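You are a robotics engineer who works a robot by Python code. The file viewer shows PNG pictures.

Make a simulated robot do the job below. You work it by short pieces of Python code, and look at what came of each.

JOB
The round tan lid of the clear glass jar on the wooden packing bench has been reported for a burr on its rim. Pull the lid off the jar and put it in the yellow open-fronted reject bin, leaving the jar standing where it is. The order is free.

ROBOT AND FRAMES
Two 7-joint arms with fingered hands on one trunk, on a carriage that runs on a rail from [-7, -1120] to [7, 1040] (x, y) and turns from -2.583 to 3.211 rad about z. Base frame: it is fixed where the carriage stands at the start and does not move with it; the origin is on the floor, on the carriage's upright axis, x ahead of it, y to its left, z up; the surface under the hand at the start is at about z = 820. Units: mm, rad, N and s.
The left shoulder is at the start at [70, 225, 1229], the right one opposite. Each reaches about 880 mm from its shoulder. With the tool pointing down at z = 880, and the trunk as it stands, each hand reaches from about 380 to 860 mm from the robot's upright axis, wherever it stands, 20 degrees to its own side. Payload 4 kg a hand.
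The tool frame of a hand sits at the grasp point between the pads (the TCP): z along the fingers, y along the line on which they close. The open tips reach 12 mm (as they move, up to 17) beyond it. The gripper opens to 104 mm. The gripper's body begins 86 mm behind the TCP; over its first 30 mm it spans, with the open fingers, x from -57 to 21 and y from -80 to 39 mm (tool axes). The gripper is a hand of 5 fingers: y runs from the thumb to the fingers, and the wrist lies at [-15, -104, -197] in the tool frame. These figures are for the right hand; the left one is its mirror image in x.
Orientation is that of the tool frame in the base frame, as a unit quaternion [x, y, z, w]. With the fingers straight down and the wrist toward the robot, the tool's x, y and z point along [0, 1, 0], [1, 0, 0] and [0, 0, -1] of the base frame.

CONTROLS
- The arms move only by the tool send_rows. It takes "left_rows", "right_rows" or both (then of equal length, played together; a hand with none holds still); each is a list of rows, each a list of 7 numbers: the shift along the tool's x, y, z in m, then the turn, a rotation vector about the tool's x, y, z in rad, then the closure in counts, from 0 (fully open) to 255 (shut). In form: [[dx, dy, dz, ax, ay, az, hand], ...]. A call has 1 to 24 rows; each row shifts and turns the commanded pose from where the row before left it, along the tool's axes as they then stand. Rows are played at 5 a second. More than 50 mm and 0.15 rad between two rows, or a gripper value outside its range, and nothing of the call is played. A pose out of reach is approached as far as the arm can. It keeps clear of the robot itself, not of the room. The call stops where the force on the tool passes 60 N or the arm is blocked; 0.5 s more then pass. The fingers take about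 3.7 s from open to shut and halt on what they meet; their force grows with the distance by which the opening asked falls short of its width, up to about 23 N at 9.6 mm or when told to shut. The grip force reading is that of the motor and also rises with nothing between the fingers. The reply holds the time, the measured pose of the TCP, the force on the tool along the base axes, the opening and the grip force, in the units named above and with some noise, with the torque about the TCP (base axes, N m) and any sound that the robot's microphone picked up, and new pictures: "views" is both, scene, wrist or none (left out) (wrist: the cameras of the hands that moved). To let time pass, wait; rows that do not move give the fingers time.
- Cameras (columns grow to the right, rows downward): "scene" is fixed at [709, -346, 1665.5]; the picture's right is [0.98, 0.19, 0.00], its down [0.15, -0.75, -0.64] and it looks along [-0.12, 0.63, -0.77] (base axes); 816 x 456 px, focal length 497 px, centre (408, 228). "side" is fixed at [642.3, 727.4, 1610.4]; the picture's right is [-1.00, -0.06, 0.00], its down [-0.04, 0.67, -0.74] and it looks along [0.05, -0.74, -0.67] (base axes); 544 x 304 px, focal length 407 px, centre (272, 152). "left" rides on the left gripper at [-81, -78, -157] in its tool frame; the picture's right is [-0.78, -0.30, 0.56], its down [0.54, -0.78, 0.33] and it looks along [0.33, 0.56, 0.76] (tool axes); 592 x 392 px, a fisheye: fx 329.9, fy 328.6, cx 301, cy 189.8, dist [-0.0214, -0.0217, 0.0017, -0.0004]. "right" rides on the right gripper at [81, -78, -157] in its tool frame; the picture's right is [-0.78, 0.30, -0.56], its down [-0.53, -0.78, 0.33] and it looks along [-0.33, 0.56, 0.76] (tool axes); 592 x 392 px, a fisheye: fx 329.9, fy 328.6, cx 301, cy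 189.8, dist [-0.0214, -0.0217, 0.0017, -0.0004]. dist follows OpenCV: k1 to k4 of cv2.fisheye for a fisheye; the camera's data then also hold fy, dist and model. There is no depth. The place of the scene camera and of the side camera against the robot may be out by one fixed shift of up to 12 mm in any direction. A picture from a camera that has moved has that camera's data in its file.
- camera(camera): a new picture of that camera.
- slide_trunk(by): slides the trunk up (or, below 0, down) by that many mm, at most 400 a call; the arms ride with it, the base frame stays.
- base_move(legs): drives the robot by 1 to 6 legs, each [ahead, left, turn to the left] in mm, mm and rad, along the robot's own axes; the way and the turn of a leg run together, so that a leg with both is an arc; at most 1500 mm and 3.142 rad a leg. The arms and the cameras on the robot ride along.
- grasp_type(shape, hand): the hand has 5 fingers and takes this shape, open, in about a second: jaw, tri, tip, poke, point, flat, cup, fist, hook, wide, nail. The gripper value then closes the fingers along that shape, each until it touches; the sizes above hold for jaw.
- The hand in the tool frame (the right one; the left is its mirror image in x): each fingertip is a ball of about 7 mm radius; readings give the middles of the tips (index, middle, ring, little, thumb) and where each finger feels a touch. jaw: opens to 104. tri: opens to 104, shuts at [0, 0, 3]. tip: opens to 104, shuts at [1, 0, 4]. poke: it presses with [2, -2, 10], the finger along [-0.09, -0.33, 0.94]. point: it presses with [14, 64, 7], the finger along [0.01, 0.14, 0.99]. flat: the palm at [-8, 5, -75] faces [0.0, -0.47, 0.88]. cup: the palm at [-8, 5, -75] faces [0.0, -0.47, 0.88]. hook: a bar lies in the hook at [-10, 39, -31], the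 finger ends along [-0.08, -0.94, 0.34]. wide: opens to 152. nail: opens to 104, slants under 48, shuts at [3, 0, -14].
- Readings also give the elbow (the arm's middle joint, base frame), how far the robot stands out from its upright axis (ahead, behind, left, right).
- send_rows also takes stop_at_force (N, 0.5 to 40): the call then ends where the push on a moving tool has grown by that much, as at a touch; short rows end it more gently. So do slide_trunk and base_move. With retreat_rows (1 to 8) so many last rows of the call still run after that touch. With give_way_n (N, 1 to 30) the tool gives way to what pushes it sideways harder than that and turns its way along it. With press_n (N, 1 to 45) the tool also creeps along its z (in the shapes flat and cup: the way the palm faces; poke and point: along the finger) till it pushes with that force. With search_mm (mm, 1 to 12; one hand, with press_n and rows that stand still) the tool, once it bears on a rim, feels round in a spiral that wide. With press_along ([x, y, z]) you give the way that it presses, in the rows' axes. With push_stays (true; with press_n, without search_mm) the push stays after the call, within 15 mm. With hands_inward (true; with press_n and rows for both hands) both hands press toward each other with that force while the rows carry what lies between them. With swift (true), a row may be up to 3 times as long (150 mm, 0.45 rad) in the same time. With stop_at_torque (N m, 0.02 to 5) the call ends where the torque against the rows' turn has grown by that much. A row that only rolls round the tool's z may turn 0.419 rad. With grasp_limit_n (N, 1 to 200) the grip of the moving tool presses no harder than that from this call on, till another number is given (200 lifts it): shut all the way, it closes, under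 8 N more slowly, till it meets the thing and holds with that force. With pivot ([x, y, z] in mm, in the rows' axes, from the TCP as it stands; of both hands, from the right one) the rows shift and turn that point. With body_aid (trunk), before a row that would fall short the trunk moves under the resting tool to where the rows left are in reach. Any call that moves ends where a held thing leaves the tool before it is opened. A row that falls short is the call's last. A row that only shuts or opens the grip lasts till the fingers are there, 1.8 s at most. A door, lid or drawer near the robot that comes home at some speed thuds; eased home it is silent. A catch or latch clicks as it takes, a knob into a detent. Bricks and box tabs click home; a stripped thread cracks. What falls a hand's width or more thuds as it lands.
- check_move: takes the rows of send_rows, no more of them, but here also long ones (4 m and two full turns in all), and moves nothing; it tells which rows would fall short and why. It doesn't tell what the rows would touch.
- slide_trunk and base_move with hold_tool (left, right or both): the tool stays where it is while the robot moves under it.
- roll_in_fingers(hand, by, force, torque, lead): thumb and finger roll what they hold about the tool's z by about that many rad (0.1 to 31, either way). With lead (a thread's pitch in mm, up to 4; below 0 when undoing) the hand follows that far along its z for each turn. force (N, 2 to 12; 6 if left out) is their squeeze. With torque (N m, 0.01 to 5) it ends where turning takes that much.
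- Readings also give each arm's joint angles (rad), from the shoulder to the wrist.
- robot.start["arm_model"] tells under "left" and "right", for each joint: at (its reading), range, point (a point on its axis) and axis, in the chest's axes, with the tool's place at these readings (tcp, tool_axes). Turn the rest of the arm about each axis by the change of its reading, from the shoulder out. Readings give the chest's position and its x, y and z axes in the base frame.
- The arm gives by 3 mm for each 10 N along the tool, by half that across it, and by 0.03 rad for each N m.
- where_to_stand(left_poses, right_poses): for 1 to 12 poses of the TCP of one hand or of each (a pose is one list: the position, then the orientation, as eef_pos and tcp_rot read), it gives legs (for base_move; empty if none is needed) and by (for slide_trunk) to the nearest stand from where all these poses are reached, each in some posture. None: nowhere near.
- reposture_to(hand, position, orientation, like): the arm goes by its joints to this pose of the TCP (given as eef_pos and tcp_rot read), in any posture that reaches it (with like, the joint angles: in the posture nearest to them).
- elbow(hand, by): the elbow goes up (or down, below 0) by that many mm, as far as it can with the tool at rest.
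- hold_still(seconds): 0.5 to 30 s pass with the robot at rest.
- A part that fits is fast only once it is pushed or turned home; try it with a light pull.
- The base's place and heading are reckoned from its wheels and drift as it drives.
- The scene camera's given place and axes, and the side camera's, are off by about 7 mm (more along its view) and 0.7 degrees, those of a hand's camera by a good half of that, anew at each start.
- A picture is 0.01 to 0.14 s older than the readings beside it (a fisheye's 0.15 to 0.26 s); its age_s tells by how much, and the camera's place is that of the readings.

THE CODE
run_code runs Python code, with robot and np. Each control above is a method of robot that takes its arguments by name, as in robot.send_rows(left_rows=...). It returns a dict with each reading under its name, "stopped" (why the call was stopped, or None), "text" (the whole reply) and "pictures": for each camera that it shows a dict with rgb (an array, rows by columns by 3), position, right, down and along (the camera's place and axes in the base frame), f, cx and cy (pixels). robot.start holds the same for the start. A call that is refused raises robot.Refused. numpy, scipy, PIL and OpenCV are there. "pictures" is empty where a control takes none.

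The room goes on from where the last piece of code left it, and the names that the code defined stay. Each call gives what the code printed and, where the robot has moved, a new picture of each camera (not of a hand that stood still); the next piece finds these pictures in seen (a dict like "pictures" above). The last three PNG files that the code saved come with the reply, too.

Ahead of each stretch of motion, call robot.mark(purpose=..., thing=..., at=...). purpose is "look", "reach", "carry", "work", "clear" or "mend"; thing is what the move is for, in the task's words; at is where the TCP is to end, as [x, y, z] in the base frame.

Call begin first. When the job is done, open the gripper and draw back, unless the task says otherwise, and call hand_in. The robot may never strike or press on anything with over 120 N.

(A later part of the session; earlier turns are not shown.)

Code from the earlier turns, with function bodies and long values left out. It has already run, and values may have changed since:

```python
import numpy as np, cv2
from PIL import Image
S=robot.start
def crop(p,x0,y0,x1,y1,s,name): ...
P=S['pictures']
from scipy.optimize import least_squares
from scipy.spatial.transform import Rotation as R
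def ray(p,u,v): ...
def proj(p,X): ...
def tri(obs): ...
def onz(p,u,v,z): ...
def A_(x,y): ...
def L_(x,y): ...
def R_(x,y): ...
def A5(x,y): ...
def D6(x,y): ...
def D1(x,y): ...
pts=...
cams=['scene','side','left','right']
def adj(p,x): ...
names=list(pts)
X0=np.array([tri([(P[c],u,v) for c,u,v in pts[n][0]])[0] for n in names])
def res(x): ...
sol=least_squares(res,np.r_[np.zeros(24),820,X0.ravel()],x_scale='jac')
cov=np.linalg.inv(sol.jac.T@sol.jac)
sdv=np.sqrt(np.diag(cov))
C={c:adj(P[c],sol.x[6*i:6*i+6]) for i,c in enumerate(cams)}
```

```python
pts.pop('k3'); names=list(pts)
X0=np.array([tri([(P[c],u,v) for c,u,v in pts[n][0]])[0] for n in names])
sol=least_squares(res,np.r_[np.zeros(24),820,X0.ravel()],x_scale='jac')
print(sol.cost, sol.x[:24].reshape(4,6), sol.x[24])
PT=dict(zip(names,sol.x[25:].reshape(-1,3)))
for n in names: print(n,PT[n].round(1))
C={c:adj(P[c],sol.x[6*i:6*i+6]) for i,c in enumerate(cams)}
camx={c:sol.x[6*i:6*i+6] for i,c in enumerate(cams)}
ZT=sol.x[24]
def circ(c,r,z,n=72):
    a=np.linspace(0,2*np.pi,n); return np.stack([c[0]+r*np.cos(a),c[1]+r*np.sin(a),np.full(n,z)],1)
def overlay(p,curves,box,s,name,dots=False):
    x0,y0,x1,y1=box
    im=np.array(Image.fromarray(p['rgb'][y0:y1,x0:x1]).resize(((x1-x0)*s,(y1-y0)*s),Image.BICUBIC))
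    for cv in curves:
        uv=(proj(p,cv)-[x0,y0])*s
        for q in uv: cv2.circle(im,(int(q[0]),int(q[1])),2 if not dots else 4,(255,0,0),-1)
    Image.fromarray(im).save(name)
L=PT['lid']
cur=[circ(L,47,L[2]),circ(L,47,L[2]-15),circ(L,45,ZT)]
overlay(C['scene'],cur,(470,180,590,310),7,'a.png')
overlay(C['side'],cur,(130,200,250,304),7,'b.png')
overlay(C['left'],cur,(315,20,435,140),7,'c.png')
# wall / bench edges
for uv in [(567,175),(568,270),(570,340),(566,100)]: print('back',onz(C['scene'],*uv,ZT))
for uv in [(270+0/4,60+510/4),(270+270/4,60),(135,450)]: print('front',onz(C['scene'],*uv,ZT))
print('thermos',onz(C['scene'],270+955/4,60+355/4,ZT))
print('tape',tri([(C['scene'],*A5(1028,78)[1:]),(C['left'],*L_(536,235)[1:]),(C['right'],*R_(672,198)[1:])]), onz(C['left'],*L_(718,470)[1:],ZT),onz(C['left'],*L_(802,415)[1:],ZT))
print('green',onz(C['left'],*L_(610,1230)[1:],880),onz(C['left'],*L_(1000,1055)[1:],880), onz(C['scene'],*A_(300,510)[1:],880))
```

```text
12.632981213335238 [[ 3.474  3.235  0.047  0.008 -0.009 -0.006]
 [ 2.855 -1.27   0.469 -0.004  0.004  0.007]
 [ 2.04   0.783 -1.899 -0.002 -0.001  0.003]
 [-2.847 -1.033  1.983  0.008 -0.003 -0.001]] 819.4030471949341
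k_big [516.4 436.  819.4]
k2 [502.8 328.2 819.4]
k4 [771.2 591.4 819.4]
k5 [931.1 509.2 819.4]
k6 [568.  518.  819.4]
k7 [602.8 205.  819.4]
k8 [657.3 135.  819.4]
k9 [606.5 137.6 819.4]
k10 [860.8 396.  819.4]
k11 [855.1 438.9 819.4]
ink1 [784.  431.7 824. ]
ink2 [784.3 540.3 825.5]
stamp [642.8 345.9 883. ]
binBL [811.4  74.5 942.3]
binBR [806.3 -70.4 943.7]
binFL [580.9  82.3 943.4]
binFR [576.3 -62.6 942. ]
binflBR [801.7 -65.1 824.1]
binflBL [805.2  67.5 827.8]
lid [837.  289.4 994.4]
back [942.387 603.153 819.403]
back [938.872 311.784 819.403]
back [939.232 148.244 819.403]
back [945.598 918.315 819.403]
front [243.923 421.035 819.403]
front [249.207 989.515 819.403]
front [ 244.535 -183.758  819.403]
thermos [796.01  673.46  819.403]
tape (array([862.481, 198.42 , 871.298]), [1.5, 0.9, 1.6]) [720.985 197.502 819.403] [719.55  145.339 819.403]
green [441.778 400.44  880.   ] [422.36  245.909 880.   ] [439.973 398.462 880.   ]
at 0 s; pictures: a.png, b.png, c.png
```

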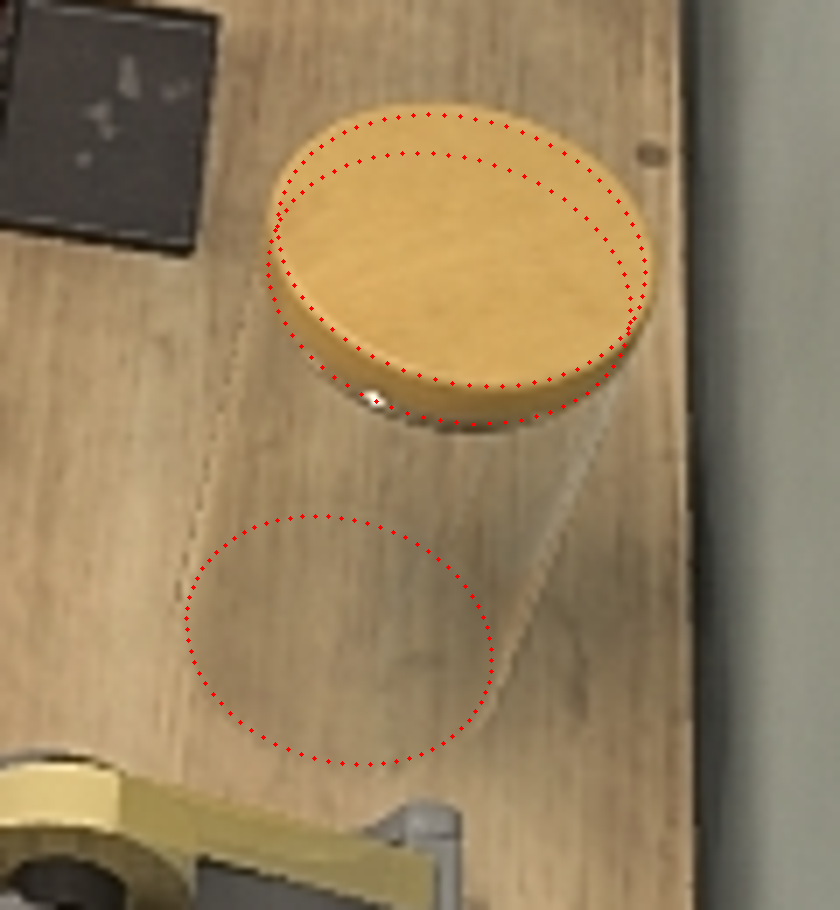

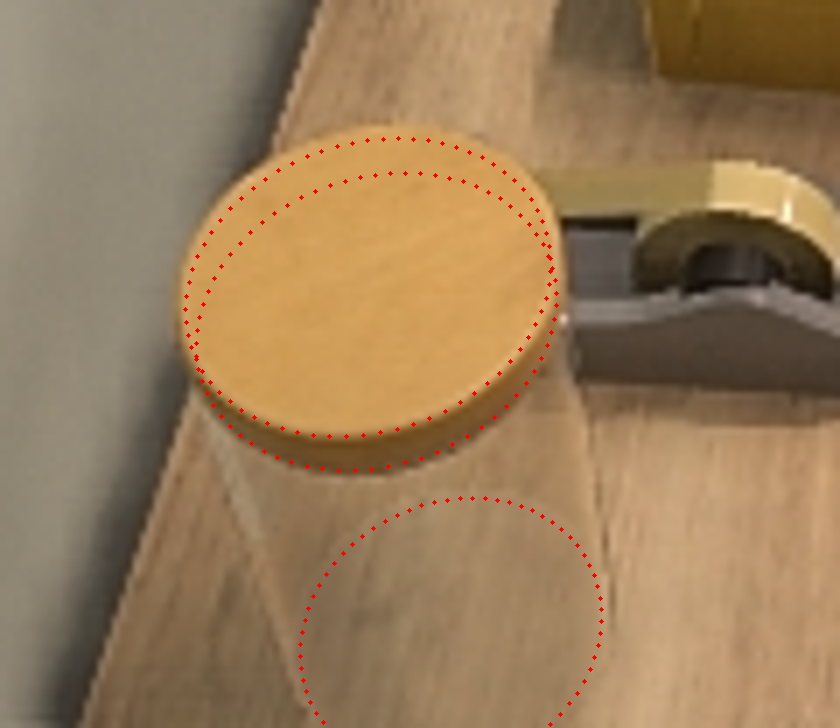

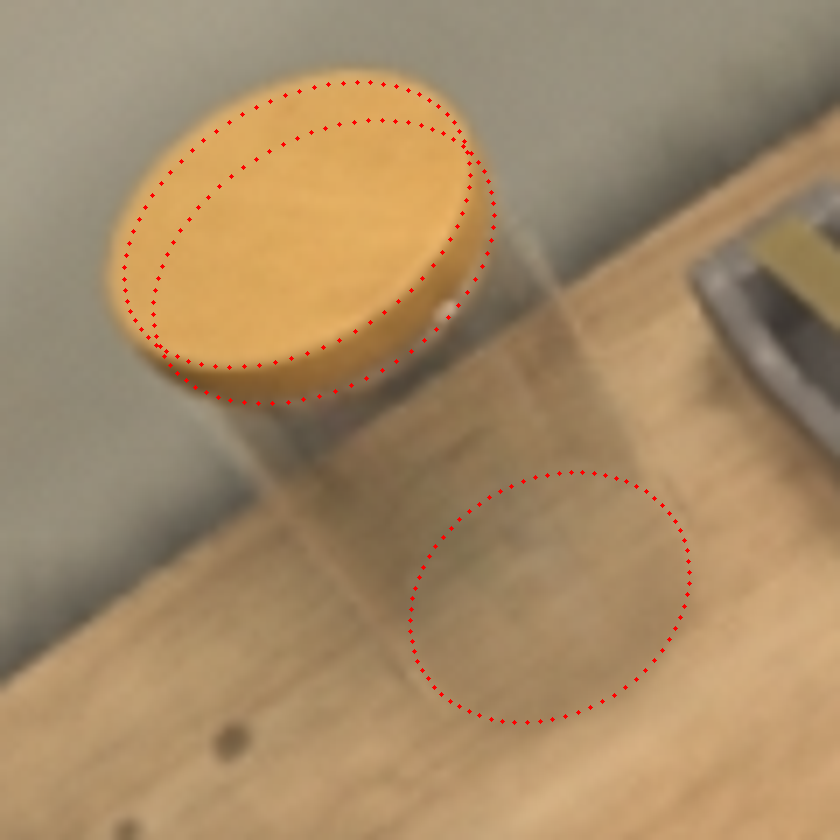

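```python
from scipy.ndimage import map_coordinates, gaussian_filter1d
from scipy.spatial import ConvexHull
# average a few stills of fixed cameras for less grain
AV={}
for c in ['scene','side','left','right']:
    AV[c]=np.mean([robot.camera(camera=c)['pictures'][c]['rgb'].astype(float) for _ in range(4)],0)
def sil(p,x):
    uv=np.vstack([proj(p,circ(x,x[3],x[2],120)),proj(p,circ(x,x[3],x[2]-x[4],120))])
    return ConvexHull(uv)
def edge_pts(img,p,x,rng=4):
    h=sil(p,x); V=h.points[h.vertices]; c=V.mean(0); out=[]
    f=(img[...,0]-img[...,2])/(img.sum(2)+1)
    for v in V:
        n=(v-c)/np.linalg.norm(v-c); t=np.arange(-rng,rng,0.1)
        q=v+t[:,None]*n
        s=map_coordinates(f,[q[:,1]-.5,q[:,0]-.5],order=1)
        mid=(s[:15].max()+s[-15:].mean())/2
        i=np.where(s>mid)[0]
        if len(i): out.append(q[i[-1]])
    return np.array(out)
x=np.array([837,289.5,996.5,49,14.])
E={c:edge_pts(AV[c],C[c],x) for c in ['scene','side','left']}
def r2(x):
    r=[]
    for c in E:
        eq=sil(C[c],x).equations
        r+=list((E[c]@eq[:,:2].T+eq[:,2]).max(1))
    return np.array(r)
s2=least_squares(r2,x,loss='soft_l1',f_scale=0.3,diff_step=1e-4); print(s2.x,np.std(s2.fun))
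LID=s2.x
def walls(p,c,r):
    d=np.array(c[:2])-p['position'][:2]; D=np.linalg.norm(d); d/=D; n=np.array([-d[1],d[0]]); s=r/D
    return [np.array([[*(np.array(c[:2])+r*(sg*n*np.sqrt(1-s*s)-d*s)),z] for z in np.arange(820,981,20)]) for sg in(1,-1)]
for c,box,nm in [('scene',(470,180,590,310),'a.png'),('side',(130,200,250,304),'b.png'),('left',(315,20,435,140),'c.png')]:
    q=dict(C[c]); q['rgb']=np.clip((AV[c]-140)*2+140,0,255).astype(np.uint8)
    overlay(q,[circ(LID,LID[3],LID[2],24),circ(LID,LID[3],LID[2]-LID[4],24),circ(LID,49,ZT,24)]+walls(q,LID,49),box,8,nm)
```

```text
[836.754 289.717 996.791  49.788  11.719] 0.5279400306370854
at 0 s; pictures: a.png, b.png, c.png
```

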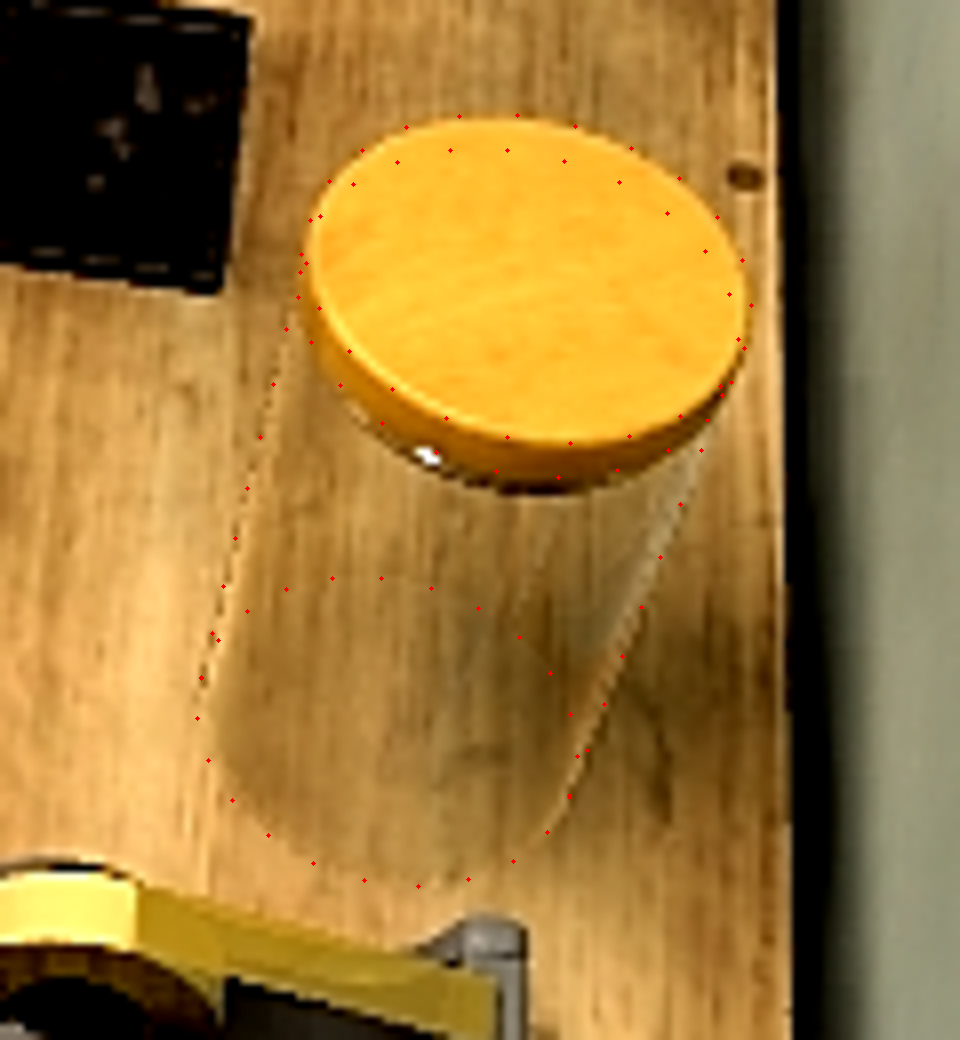

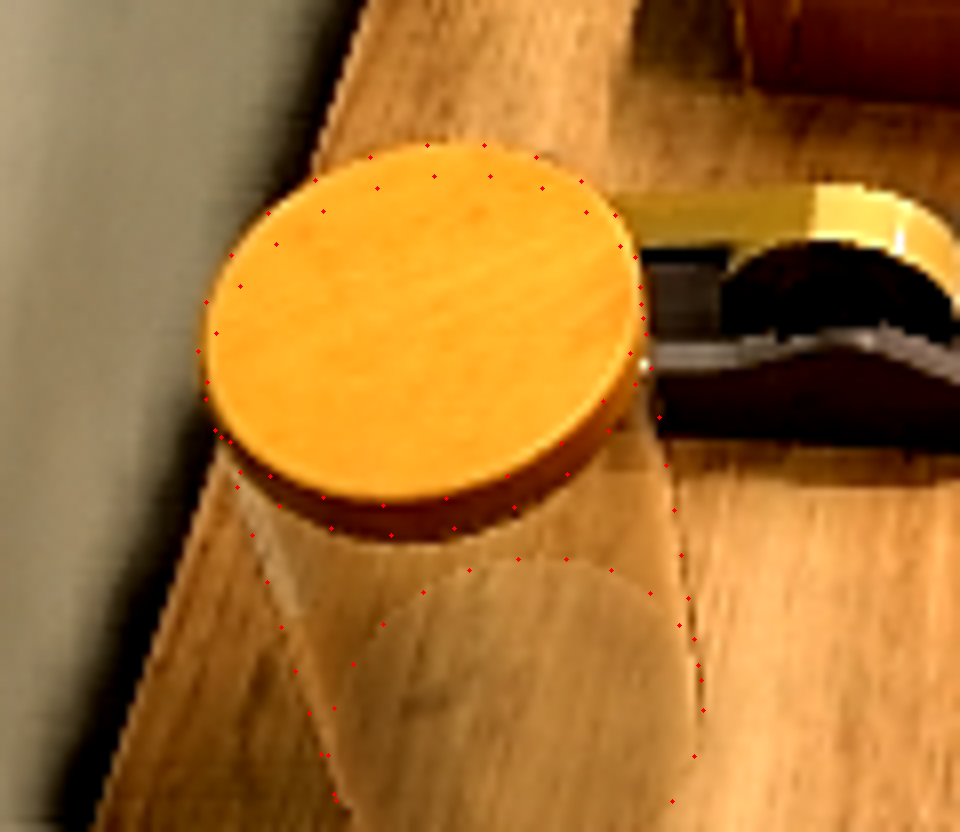

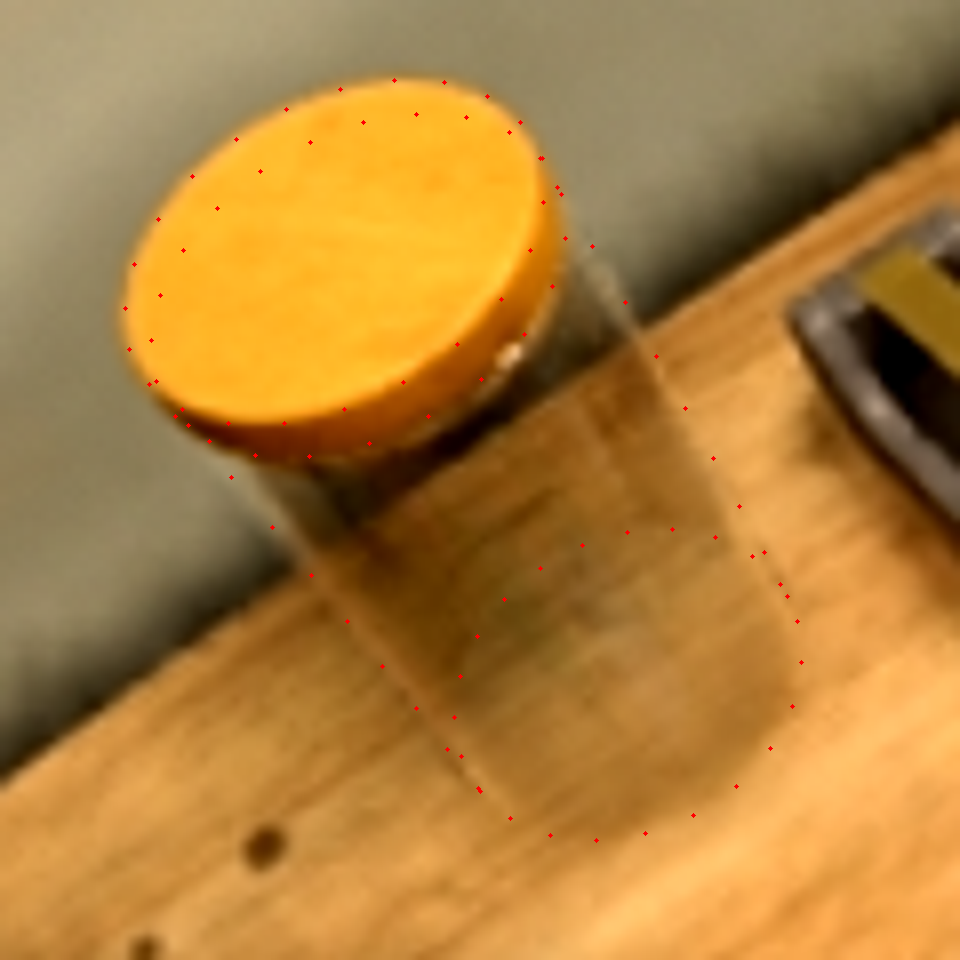

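```python
J=np.array([836.8,289.6]); ZL=996.0
AM=S['arm_model']
def fk(h,q):
    m=AM[h]; Rr=np.eye(3); t=np.zeros(3); ps=[]
    for i in range(7):
        p=np.array(m['point'][i]); a=np.array(m['axis'][i]); a/=np.linalg.norm(a)
        ps.append(Rr@p+t)
        r=R.from_rotvec(a*(q[i]-m['at'][i])).as_matrix()
        t=t+Rr@(p-r@p); Rr=Rr@r
    return Rr@np.array(m['tcp'])+t, Rr@np.array(m['tool_axes']).T, np.array(ps)
def Rz(a): return R.from_rotvec([0,0,a]).as_matrix()
DOWN=np.array([[0,1,0],[1,0,0],[0,0,-1.]]).T
def Rright(yaw,roll,pitch=0): # roll>0: little-finger side lower
    return Rz(np.radians(yaw))@R.from_rotvec([0,-np.radians(pitch),0]).as_matrix()@R.from_rotvec([np.radians(roll),0,0]).as_matrix()@DOWN
def Rleft(az,pitch):
    B=np.array([[0,0,-1],[0,1,0],[1,0,0.]]).T
    return Rz(np.radians(az))@R.from_rotvec([0,np.radians(pitch),0]).as_matrix()@B
def pose(p,Rm): return [*map(float,p),*map(float,R.from_matrix(Rm).as_quat())]
for e in [0.035,0.2,0.3,0.4,0.5,0.6]:
    q=np.array(AM['left']['at']); q[3]=e; ps=fk('left',q)[2]; print(e,np.linalg.norm(ps[5]-ps[1]))
WR=np.array([-15,-104.4,-197.2]); WL=WR*[-1,1,1]
for roll in (0,5,8):
  RR=Rright(-2,roll,1); RL=Rleft(-44,14)
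  pr=np.r_[J+[0,4],992]; pl=np.r_[J,920]
  print('wrists',pr+RR@WR,pl+RL@WL)
  r=robot.where_to_stand(left_poses=[pose(pl,RL)],right_poses=[pose(pr,RR),pose(pr+[0,0,35],RR),pose([694,15,850],RR)])
  print(r['text'] if isinstance(r,dict) else r)
  best=[]
  for y0 in range(200,400,20):
    for th in np.arange(0.1,0.3,0.01):
      for h in range(1000,1230,10):
        sl=np.array([2,y0,h])+Rz(th)@[70,225,0]; sr=np.array([2,y0,h])+Rz(th)@[70,-225,0]
        d=[np.linalg.norm(pl+RL@WL-sl),np.linalg.norm(pr+[0,0,30]+RR@WR-sr)]
        best.append((max(d),y0,th,h,d))
  print(sorted(best)[:2])
```

```text
0.035 660.5436940224563
0.2 660.6484733011164
0.3 658.5255848289204
0.4 654.7582460275019
0.5 649.3558997271919
0.6 642.3320879840958
wrists [ 728.516  282.372 1187.348] [624.027 349.939 953.153]
legs: None
by: None
[(np.float64(647.4660435197516), 300, np.float64(0.22999999999999995), 1090, [np.float64(647.4660435197516), np.float64(647.4189809280793)]), (np.float64(647.676311426407), 300, np.float64(0.23999999999999994), 1080, [np.float64(647.676311426407), np.float64(647.2234111017285)])]
wrists [ 727.955  265.251 1185.291] [624.027 349.939 953.153]
legs: None
by: None
[(np.float64(644.8568890145283), 280, np.float64(0.24999999999999992), 1080, [np.float64(644.5018711113653), np.float64(644.8568890145283)]), (np.float64(644.8710051927638), 280, np.float64(0.2599999999999999), 1070, [np.float64(644.8710051927638), np.float64(644.8086221548718)])]
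wrists [ 727.634  255.087 1183.342] [624.027 349.939 953.153]
legs: None
by: None
[(np.float64(642.9753055902288), 300, np.float64(0.20999999999999996), 1090, [np.float64(642.9676135799175), np.float64(642.9753055902288)]), (np.float64(643.1722150756409), 300, np.float64(0.21999999999999995), 1080, [np.float64(643.1722150756409), np.float64(642.740387934792)])]
at 0 s; pictures: scene, side
```

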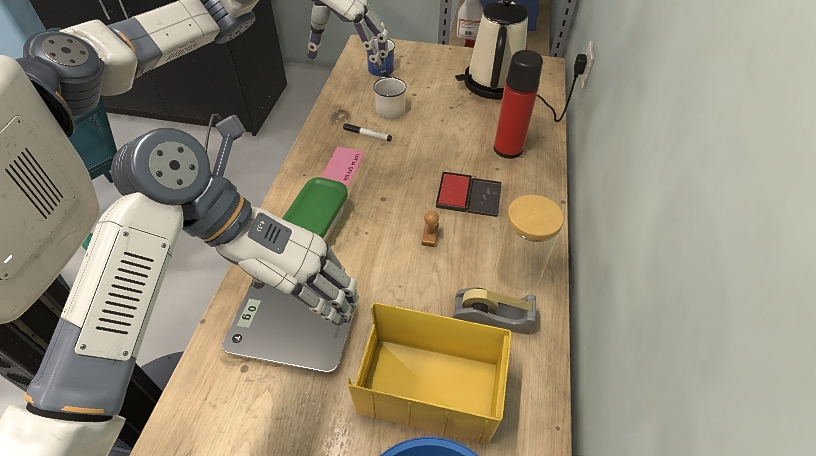

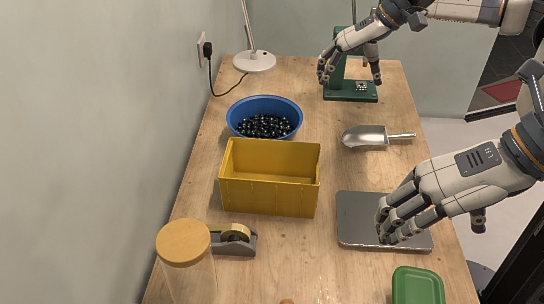

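```python
from scipy.spatial.transform import Slerp
def cur(r,h): return np.array(r[h+'_eef_pos'],float),R.from_quat(r[h+'_tcp_rot']).as_matrix()
def rows_from(poses,grips):
    rows=[]
    for (p0,R0),(p1,R1),g in zip(poses[:-1],poses[1:],grips):
        rows.append([*map(float,R0.T@(p1-p0)/1000),*map(float,R.from_matrix(R0.T@R1).as_rotvec()),float(g)])
    return rows
def virt(p,Rm,y0,th,h):
    return Rz(-th)@(p-[2,y0,h])+[0,0,1229.3],Rz(-th)@Rm
y0,th,h=290,0.21,1100
RR=Rright(-2,6,1); RL=Rleft(-44,14)
pr=np.r_[J+[0,4],992]; pl=np.r_[J,920]
for ext in (0,5,10,15,20,30):
    lp=[cur(S,'left'),virt(pl-110*RL[:,2],RL,y0,th,h),virt(pl+[ext,0,0],RL,y0,th,h)]
    rp=[cur(S,'right'),virt(pr+[ext,0,40],RR,y0,th,h),virt(pr+[ext,0,0],RR,y0,th,h)]
    r=robot.check_move(left_rows=rows_from(lp,[0,0]),right_rows=rows_from(rp,[0,0]))
    print(ext,r['text'])
print(robot.where_to_stand(right_poses=[pose(pr,RR)])['text'])
print(robot.where_to_stand(left_poses=[pose(pl,RL)])['text'])
```

```text
0 every row is in reach
left fingertips at the last pose, as now bent (base frame): [[865.0, -146.0, 1055.0], [864.0, -143.0, 1038.0], [861.0, -136.0, 1023.0], [846.0, -119.0, 1013.0], [767.0, -209.0, 1049.0]]
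right fingertips at the last pose, as now bent (base frame): [[874.0, -179.0, 1120.0], [871.0, -195.0, 1117.0], [867.0, -212.0, 1119.0], [861.0, -228.0, 1137.0], [759.0, -156.0, 1118.0]]
5 every row is in reach
left fingertips at the last pose, as now bent (base frame): [[870.0, -147.0, 1055.0], [869.0, -144.0, 1038.0], [866.0, -137.0, 1023.0], [851.0, -120.0, 1013.0], [772.0, -210.0, 1049.0]]
right fingertips at the last pose, as now bent (base frame): [[879.0, -180.0, 1120.0], [876.0, -196.0, 1117.0], [872.0, -213.0, 1119.0], [866.0, -229.0, 1137.0], [764.0, -157.0, 1118.0]]
10 every row is in reach
left fingertips at the last pose, as now bent (base frame): [[875.0, -148.0, 1055.0], [874.0, -145.0, 1038.0], [871.0, -138.0, 1023.0], [856.0, -121.0, 1013.0], [777.0, -212.0, 1049.0]]
right fingertips at the last pose, as now bent (base frame): [[884.0, -181.0, 1120.0], [881.0, -198.0, 1117.0], [877.0, -214.0, 1119.0], [870.0, -230.0, 1137.0], [769.0, -159.0, 1118.0]]
15 every row is in reach
left fingertips at the last pose, as now bent (base frame): [[880.0, -149.0, 1055.0], [879.0, -146.0, 1038.0], [875.0, -139.0, 1023.0], [861.0, -122.0, 1013.0], [781.0, -213.0, 1049.0]]
right fingertips at the last pose, as now bent (base frame): [[889.0, -182.0, 1120.0], [886.0, -199.0, 1117.0], [882.0, -215.0, 1119.0], [875.0, -231.0, 1137.0], [774.0, -160.0, 1118.0]]
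20 right hand would fall short: row 1 (row 1: the arm is stretched; short by 5.0 mm and 0.0 rad; another posture of the arm reaches the last pose; with body_aid the robot looks for a place from which the rows are in reach)
left fingertips at the last pose, as now bent (base frame): [[885.0, -150.0, 1055.0], [884.0, -147.0, 1038.0], [880.0, -140.0, 1023.0], [866.0, -123.0, 1013.0], [786.0, -214.0, 1049.0]]
right fingertips at the last pose, as now bent (base frame): [[894.0, -183.0, 1120.0], [891.0, -200.0, 1117.0], [887.0, -216.0, 1119.0], [880.0, -232.0, 1137.0], [779.0, -161.0, 1118.0]]
30 left hand would fall short: row 2 (row 2: the arm is stretched; short by 10.0 mm and 0.0 rad; no clear posture reaches the last pose from here; with body_aid the robot looks for a place from which the rows are in reach)
right hand would fall short: row 1, 2 (row 1: the arm is stretched; short by 17.0 mm and 0.017 rad; no clear posture reaches the last pose from here; it does with the tool turned by [0.262, -0.454, -0.035] rad about the base axes; with body_aid the robot looks for a place from which the rows are in reach)
left fingertips at the last pose, as now bent (base frame): [[895.0, -153.0, 1055.0], [894.0, -149.0, 1038.0], [890.0, -142.0, 1023.0], [875.0, -125.0, 1013.0], [796.0, -216.0, 1049.0]]
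right fingertips at the last pose, as now bent (base frame): [[904.0, -185.0, 1120.0], [901.0, -202.0, 1117.0], [896.0, -219.0, 1119.0], [890.0, -234.0, 1137.0], [789.0, -163.0, 1118.0]]
legs: [[0.9, 143.7, 0.0], [0.0, 0.0, 1.047]]
by: 0.0
legs: [[0.0, 0.0, -0.262]]
by: -200.0
at 0 s; pictures: scene, side
```

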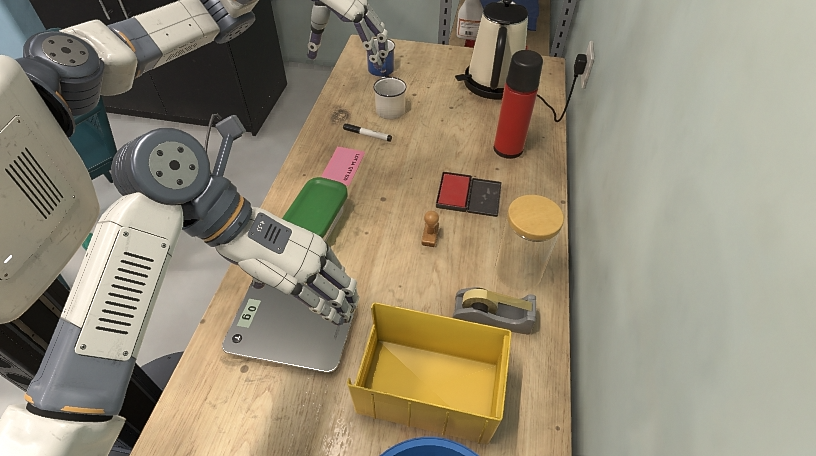

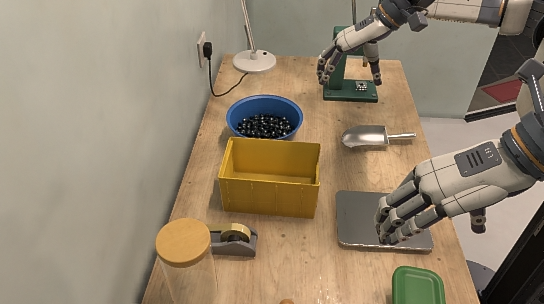

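```python
def show(r,keys=('eef_pos','tcp_rot','contact_force','torque','grip_width','finger_force','elbow')):
    print(r['text'])
robot.mark(purpose="reach",thing="clear glass jar and its tan lid",at=[837,294,992])
r=robot.base_move(legs=[[2.8,290,0],[0,0,0.212]])
show(r)
```

```text
clock: 3.2
left_eef_pos: [374.9, 776.7, 1205.6]
left_tcp_rot: [0.625, 0.781, 0.0, 0.0]
left_contact_force: [0.2, 0.7, -0.7]
left_torque: [-0.03, -0.01, 0.0]
left_grip_width: 103.8
left_finger_force: 0.0
left_shape: jaw
left_fingertips: [[-6.7, 58.2, 3.0], [10.8, 59.5, 3.9], [28.1, 59.1, 0.1], [42.1, 57.4, -18.2], [-0.3, -59.0, 1.7]]
left_joint angles: [0.997, 1.253, -0.279, 2.0, 1.332, -1.77, 0.504]
left_elbow: [53.5, 858.7, 1185.8]
right_eef_pos: [526.3, 370.7, 1148.0]
right_tcp_rot: [0.626, 0.78, -0.001, 0.0]
right_contact_force: [-0.6, -0.2, -0.4]
right_torque: [0.0, 0.01, 0.02]
right_grip_width: 103.6
right_finger_force: 0.2
right_shape: jaw
right_fingertips: [[5.8, 58.4, 2.7], [-10.8, 59.2, 3.6], [-28.5, 59.0, -0.7], [-43.1, 57.3, -19.3], [-0.4, -58.8, 1.7]]
right_joint angles: [1.478, 0.386, -1.103, 1.911, -2.189, 1.887, -1.881]
right_elbow: [456.4, 43.1, 1210.7]
trunk travel left (down, up): [-724.0, 216.0]
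robot x, y, heading: [4.0, 284.3, 0.221]
stands out: [606.0, 485.0, 976.0, 1615.0]
chest position: [0.6, 286.9, 1229.1]
chest axes: [[0.9763, 0.2164, 0.0003], [-0.2164, 0.9763, -0.0005], [-0.0004, 0.0004, 1.0]]
at 3 s; pictures: scene, right, left, side
```

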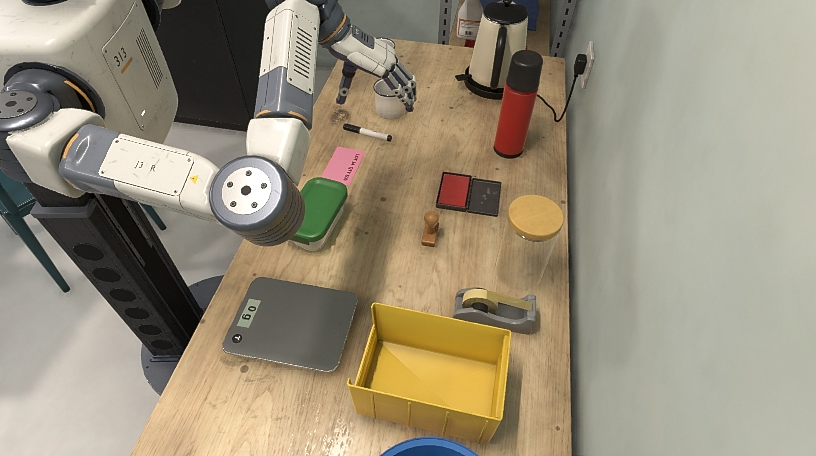

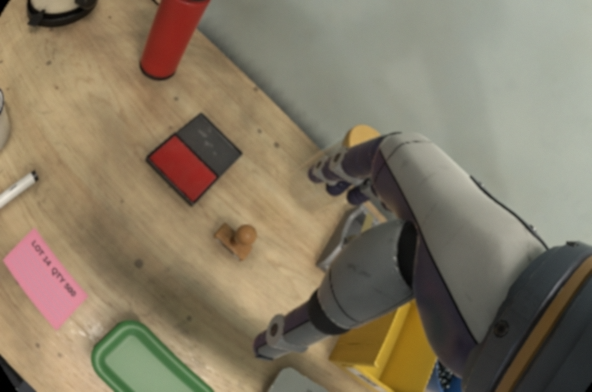

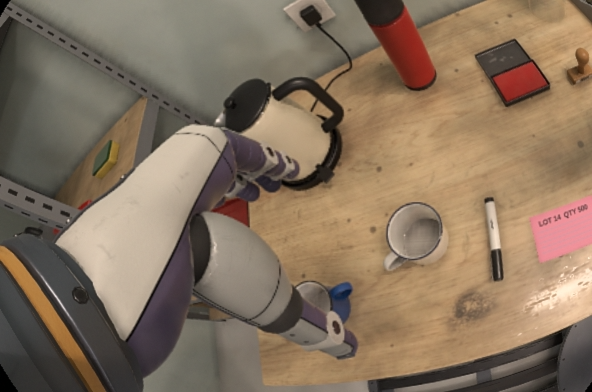

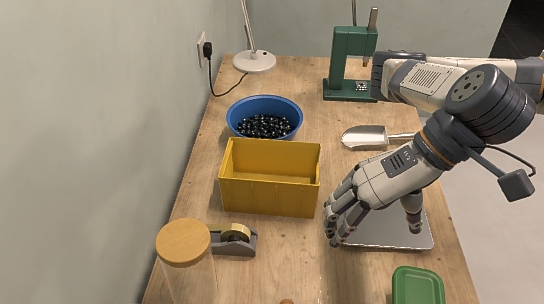

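```python
r1=r; P1={k:dict(v) for k,v in seen.items()}
def adjh(p,h,x=None):
    # mount error found at the start, carried along with the camera
    x=camx[h] if x is None else x
    A0=np.array([P[h][k] for k in('right','down','along')]).T; A1=np.array([p[k] for k in('right','down','along')]).T
    T=A1@A0.T
    return adj(p,np.r_[T@x[:3],T@x[3:]])
allp=np.array(list(PT.values()))
overlay(adjh(P1['right'],'right'),[allp],(90,60,400,392),4,'a.png')
overlay(adjh(P1['left'],'left'),[allp],(392,0,592,220),5,'b.png')
for n in PT: print(n,proj(adjh(P1['right'],'right'),PT[n])[0].round(1),proj(adjh(P1['left'],'left'),PT[n])[0].round(1))
```

```text
k_big [140.5 263.9] [581.7 143.9]
k2 [190.9 318.5] [622.5 131.1]
k4 [177.4  99.9] [458.5  69.6]
k5 [256.5  90.2] [458.8  13.9]
k6 [123.7 201.5] [534.9 135.2]
k7 [283.  314.6] [630.5  72.9]
k8 [324.8 311.5] [631.9  47.5]
k9 [311.6 333.6] [643.7  64.8]
k10 [277.5 145.9] [511.2  15.4]
k11 [260.5 132.2] [498.2  22.3]
ink1 [243.5 154.7] [516.6  39.1]
ink2 [202.  113.1] [475.8  54.9]
stamp [249.1 235.1] [583.9  54.6]
binBL [419.5 255.1] [604.4 -35.9]
binBR [454.9 297. ] [629.4 -37.1]
binFL [375.8 363.9] [666.1  32.7]
binFR [420.4 396.5] [682.7  28.3]
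binflBR [410.  304.6] [631.8  -4.4]
binflBL [377.8 270.5] [609.2  -0.9]
lid [372.1 153.9] [540.4 -49.9]
at 3 s; pictures: a.png, b.png
```

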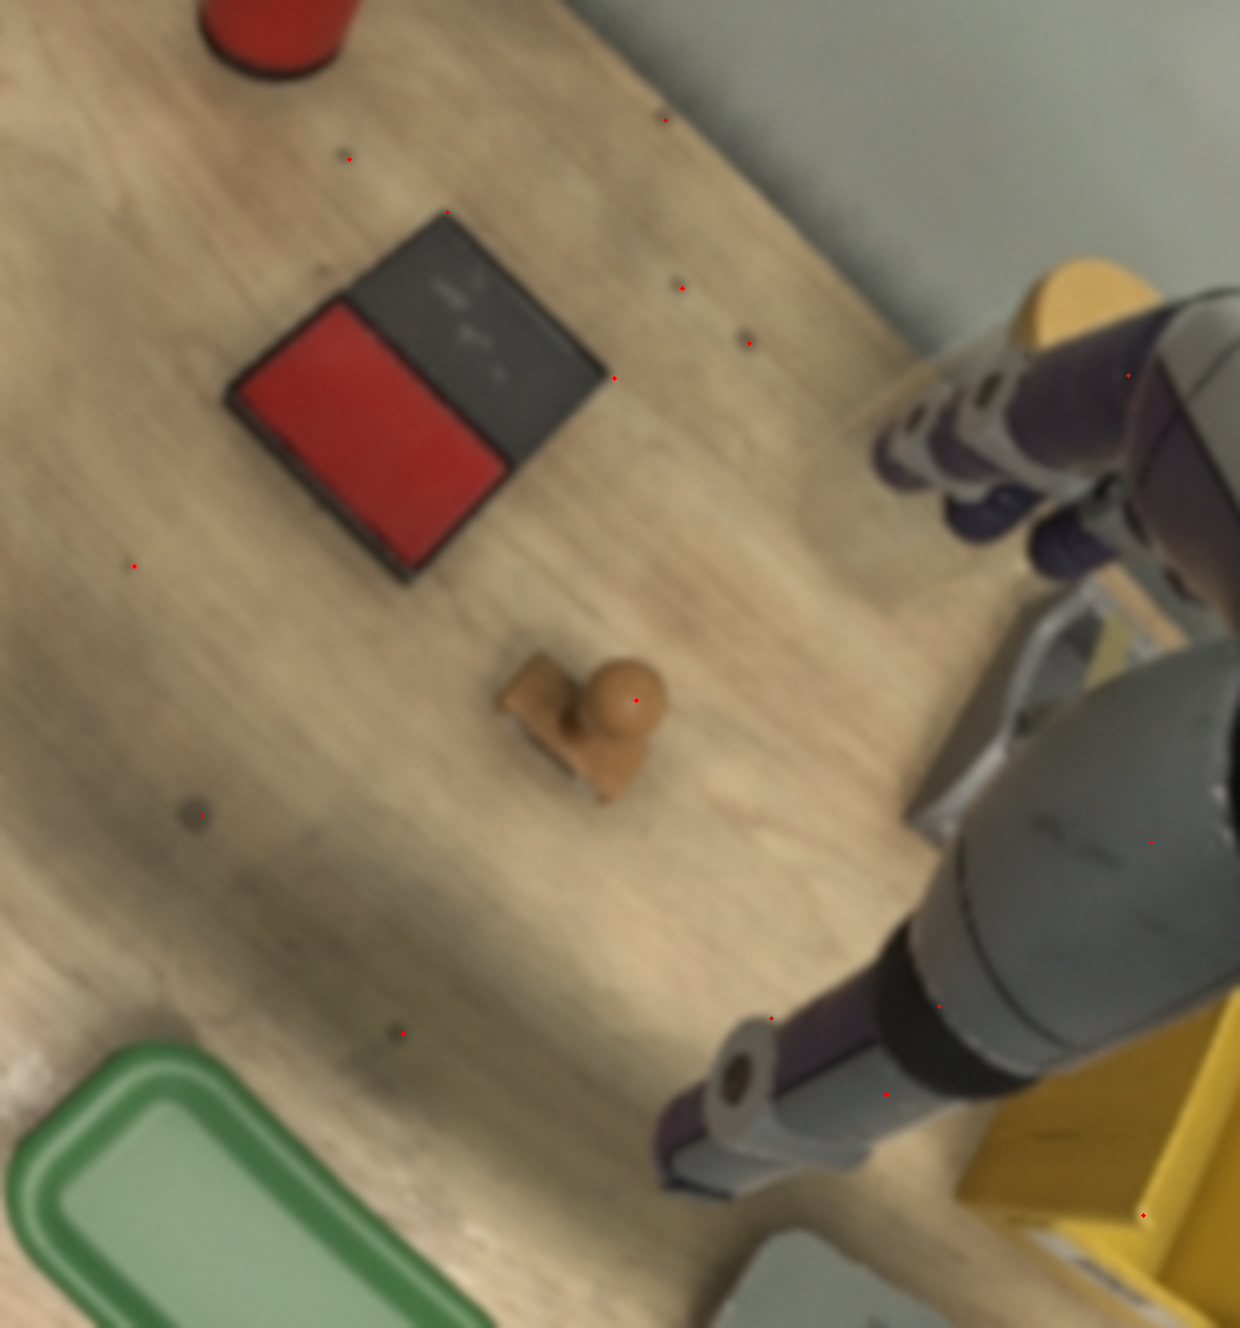

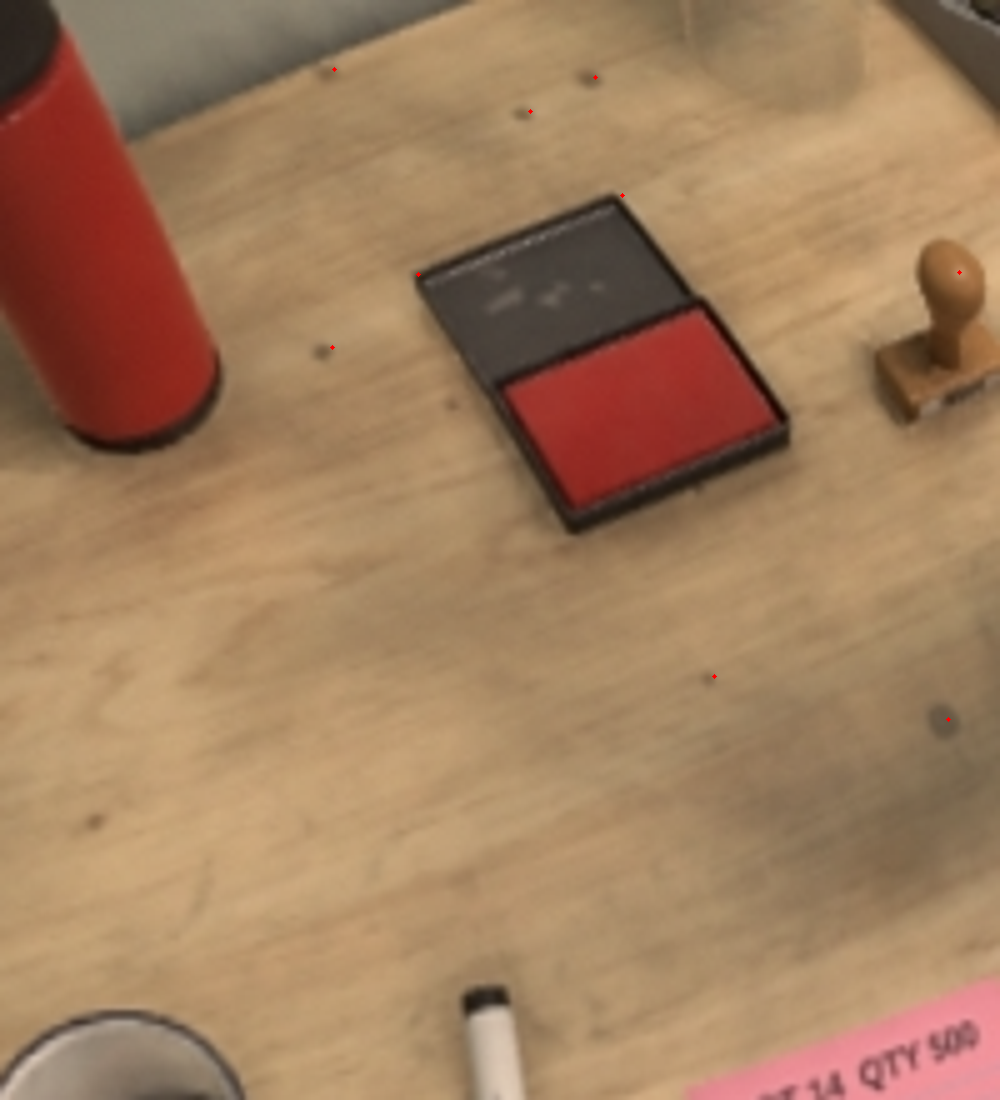

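```python
J=np.array([836.8,292.0])
def ease(n):
    t=np.linspace(0,1,n+1); return 0.5*t+0.5*(3*t*t-2*t**3)
def bez(ps,s):
    ps=[np.array(p,float) for p in ps]
    while len(ps)>1: ps=[a+(b-a)*s for a,b in zip(ps[:-1],ps[1:])]
    return ps[0]
def path(ctrl,R0,R1,n):
    sl=Slerp([0,1],R.from_matrix([R0,R1]))
    return [(bez(ctrl,s),sl(min(1,s)).as_matrix()) for s in ease(n)]
def sim(h,r,poses):
    cp=np.array(r['chest position']); CA=np.array(r['chest axes']).T
    q=np.array(r[h+'_joint angles']); out=[]
    lo,hi=np.array(AM[h]['range']).T
    for p,Rm in poses:
        q0=q.copy()
        def f(q):
            t,Rr,_=fk(h,q)
            return np.r_[(cp+CA@t-p),300*R.from_matrix((CA@Rr).T@Rm).as_rotvec(),2*(q-q0)]
        s=least_squares(f,np.clip(q,lo+1e-3,hi-1e-3),bounds=(lo,hi)); q=s.x
        ps=fk(h,q)[2]@CA.T+cp; out.append((q.copy(),ps[3],ps[5],np.linalg.norm(s.fun[:6])))
    return out
DZ=125
RR=Rright(-2,6,1); RL=Rleft(-43,18)
pr=np.r_[J+[0,4],992]; pl=np.r_[J,920]
lpre=pl-70*RL[:,2]; rpre=pr+[-8,0,42]
pl0,Rl0=cur(r1,'left'); pr0,Rr0=cur(r1,'right')
n=18
lp=path([pl0,lpre+[0,0,DZ]],Rl0,RL,n); rp=path([pr0,(pr0+rpre+[0,0,DZ])/2+[30,-25,0],rpre+[0,0,DZ]],Rr0,RR,n)
lrows=rows_from(lp,[25]*n); rrows=rows_from(rp,[40]*n)
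print(np.linalg.norm(np.array(lrows)[:,3:6],axis=1).max(),np.linalg.norm(np.array(lrows)[:,:3],axis=1).max())
sl_,sr_=sim('left',r1,lp),sim('right',r1,rp)
for a,b,c,d in list(zip(sl_,sr_,lp,rp))[::2]:
    print(a[0].round(2),a[1].round(),a[2].round(),c[0].round(),'|',b[0].round(2),b[1].round(),d[0].round())
print(robot.check_move(left_rows=lrows,right_rows=rrows)['text'])
print('left wrist at grasp',pl+RL@WL,'heel',pl+RL@[58,-40,-129],pl+RL@[58,-80,-116],'cam',pl+RL@[-81,-78,-157])
```

```text
0.0952215576149045 0.04287304111058824
[ 1.    1.25 -0.28  2.    1.33 -1.77  0.5 ] [  53.  858. 1184.] [ 270.  768. 1403.] [ 375.  777. 1206.] | [ 1.48  0.38 -1.1   1.9  -2.19  1.88 -1.88] [ 456.   45. 1209.] [ 526.  371. 1148.]
[ 1.01  1.16 -0.32  2.01  1.27 -1.75  0.64] [  81.  851. 1169.] [ 291.  748. 1388.] [ 405.  745. 1195.] | [ 1.48  0.41 -1.1   1.85 -2.2   1.84 -1.94] [ 454.   35. 1209.] [ 552.  362. 1149.]
[ 1.    1.03 -0.37  2.03  1.17 -1.69  0.81] [ 117.  838. 1147.] [ 320.  718. 1365.] [ 447.  700. 1181.] | [ 1.48  0.44 -1.1   1.76 -2.22  1.78 -2.  ] [ 453.   26. 1209.] [ 588.  350. 1150.]
[ 0.99  0.87 -0.44  2.02  1.02 -1.62  0.99] [ 157.  814. 1120.] [ 355.  680. 1334.] [ 497.  647. 1164.] | [ 1.48  0.45 -1.09  1.64 -2.23  1.71 -2.08] [ 452.   22. 1211.] [ 628.  338. 1151.]
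[ 0.95  0.7  -0.51  1.98  0.83 -1.51  1.17] [ 196.  777. 1089.] [ 394.  634. 1296.] [ 553.  587. 1146.] | [ 1.49  0.44 -1.09  1.5  -2.25  1.64 -2.15] [ 453.   24. 1214.] [ 671.  326. 1153.]
[ 0.91  0.51 -0.58  1.88  0.61 -1.37  1.34] [ 229.  729. 1058.] [ 436.  583. 1255.] [ 610.  527. 1126.] | [ 1.51  0.42 -1.09  1.34 -2.26  1.57 -2.23] [ 454.   32. 1219.] [ 713.  316. 1154.]
[ 0.88  0.32 -0.63  1.74  0.39 -1.21  1.49] [ 254.  673. 1033.] [ 477.  528. 1212.] [ 666.  468. 1108.] | [ 1.53  0.38 -1.09  1.16 -2.27  1.49 -2.3 ] [ 456.   46. 1227.] [ 752.  308. 1156.]
[ 0.85  0.14 -0.66  1.54  0.18 -1.02  1.63] [ 272.  613. 1018.] [ 517.  475. 1172.] [ 716.  414. 1091.] | [ 1.56  0.32 -1.09  0.97 -2.27  1.42 -2.36] [ 458.   66. 1236.] [ 785.  302. 1157.]
[ 0.85 -0.03 -0.65  1.32 -0.01 -0.84  1.79] [ 284.  559. 1017.] [ 551.  428. 1138.] [ 758.  369. 1077.] | [ 1.59  0.26 -1.09  0.79 -2.27  1.36 -2.43] [ 458.   87. 1246.] [ 811.  298. 1158.]
[ 0.87 -0.16 -0.61  1.11 -0.18 -0.68  1.93] [ 294.  516. 1026.] [ 576.  392. 1113.] [ 788.  337. 1067.] | [ 1.62  0.19 -1.08  0.62 -2.27  1.3  -2.49] [ 456.  109. 1257.] [ 829.  296. 1159.]
every row is in reach
left fingertips at the last pose, as now bent (base frame): [[830.0, 375.0, 1072.0], [828.0, 379.0, 1055.0], [822.0, 385.0, 1040.0], [803.0, 399.0, 1032.0], [748.0, 291.0, 1066.0]]
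right fingertips at the last pose, as now bent (base frame): [[887.0, 300.0, 1158.0], [887.0, 283.0, 1156.0], [887.0, 266.0, 1158.0], [884.0, 249.0, 1175.0], [770.0, 298.0, 1156.0]]
left wrist at grasp [625.045 346.716 966.672] heel [706.685 358.641 904.702] [688.447 320.955 900.685] cam [ 692.707  319.717 1045.551]
at 3 s; pictures: scene, side
```

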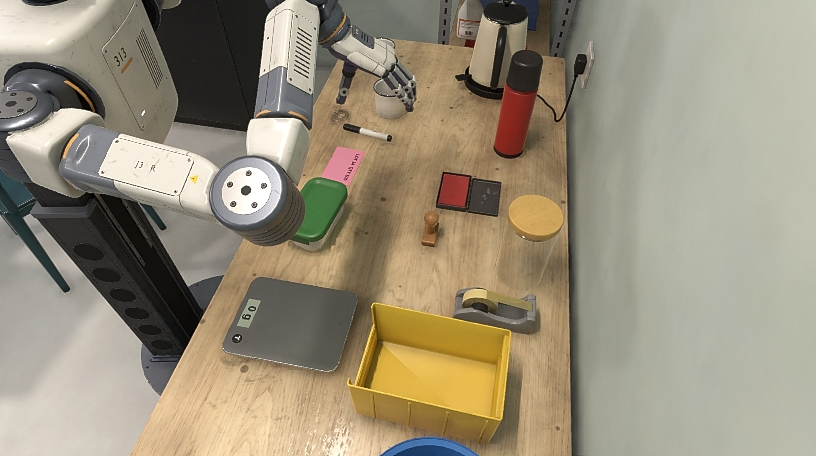

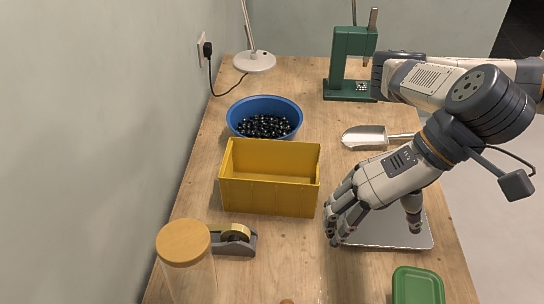

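```python
DZ=115
RL=Rleft(-43,20); pl=np.r_[J,928]
lpre=pl-40*RL[:,2]; rpre=pr+[-6,0,40]
robot.mark(purpose="reach",thing="clear glass jar (left hand) and its tan lid (right hand)",at=[float(v) for v in rpre])
try:
    r=robot.grasp_type(shape="wide",hand="both")
except robot.Refused as e:
    print(e)
    robot.grasp_type(shape="wide",hand="left"); r=robot.grasp_type(shape="wide",hand="right")
print(r['left_shape'],r['right_shape'],r['right_fingertips'],r['right_grip_width'])
n=18
lp=path([pl0,lpre+[0,0,DZ]],Rl0,RL,n); rp=path([pr0,(pr0+rpre+[0,0,DZ])/2+[40,-25,0],rpre+[0,0,DZ]],Rr0,RR,n)
lrows=rows_from(lp,[25]*n); rrows=rows_from(rp,[40]*n)
t=robot.check_move(left_rows=lrows,right_rows=rrows)['text']; print(t)
if t.startswith('every row'):
    r=robot.send_rows(left_rows=lrows,right_rows=rrows); show(r)
```

```text
no such shape or hand
wide wide [[5.6, 81.9, -13.0], [-11.3, 80.8, -10.9], [-28.2, 79.0, -13.9], [-45.8, 74.2, -32.1], [-0.3, -83.3, -13.5]] 150.1
every row is in reach
left fingertips at the last pose, as now bent (base frame): [[856.0, 383.0, 1068.0], [853.0, 388.0, 1052.0], [847.0, 395.0, 1037.0], [824.0, 405.0, 1028.0], [740.0, 264.0, 1063.0]]
right fingertips at the last pose, as now bent (base frame): [[913.0, 297.0, 1162.0], [911.0, 280.0, 1159.0], [908.0, 263.0, 1160.0], [902.0, 245.0, 1177.0], [747.0, 297.0, 1160.0]]
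clock: 9.1
left_eef_pos: [808.0, 315.1, 1057.4]
left_tcp_rot: [0.301, 0.762, -0.211, 0.532]
left_contact_force: [0.2, 0.1, 0.3]
left_torque: [-0.02, -0.01, -0.02]
left_grip_width: 139.4
left_finger_force: 0.0
left_shape: wide
left_fingertips: [[-6.4, 75.7, -7.9], [10.7, 75.9, -7.1], [27.7, 76.2, -10.0], [43.0, 71.4, -30.1], [0.1, -74.9, -8.0]]
left_joint angles: [1.044, -0.124, -0.897, 0.934, -0.12, -0.665, 2.206]
left_elbow: [321.7, 529.5, 1070.8]
right_eef_pos: [829.3, 293.7, 1147.7]
right_tcp_rot: [0.719, 0.693, 0.043, -0.029]
right_contact_force: [0.9, 0.0, 0.3]
right_torque: [0.02, -0.02, 0.01]
right_grip_width: 128.7
right_finger_force: 0.1
right_shape: wide
right_fingertips: [[6.0, 70.9, -4.6], [-10.9, 71.3, -3.2], [-28.1, 72.0, -7.3], [-43.1, 67.9, -27.9], [-0.2, -72.2, -5.4]]
right_joint angles: [1.639, 0.223, -1.22, 0.648, -2.159, 1.258, -2.445]
right_elbow: [460.4, 98.3, 1257.5]
left joints allow a turn about the tool's z of: [0.524, -1.222]
right joints allow a turn about the tool's z of: [0.349, -0.349]
trunk travel left (down, up): [-724.0, 216.0]
robot x, y, heading: [4.0, 284.2, 0.221]
stands out: [892.0, 486.0, 976.0, 1615.0]
chest position: [1.8, 286.3, 1229.3]
chest axes: [[0.9762, 0.2166, 0.0001], [-0.2166, 0.9762, 0.0002], [0.0, -0.0002, 1.0]]
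at 9 s; pictures: scene, right, left, side
```

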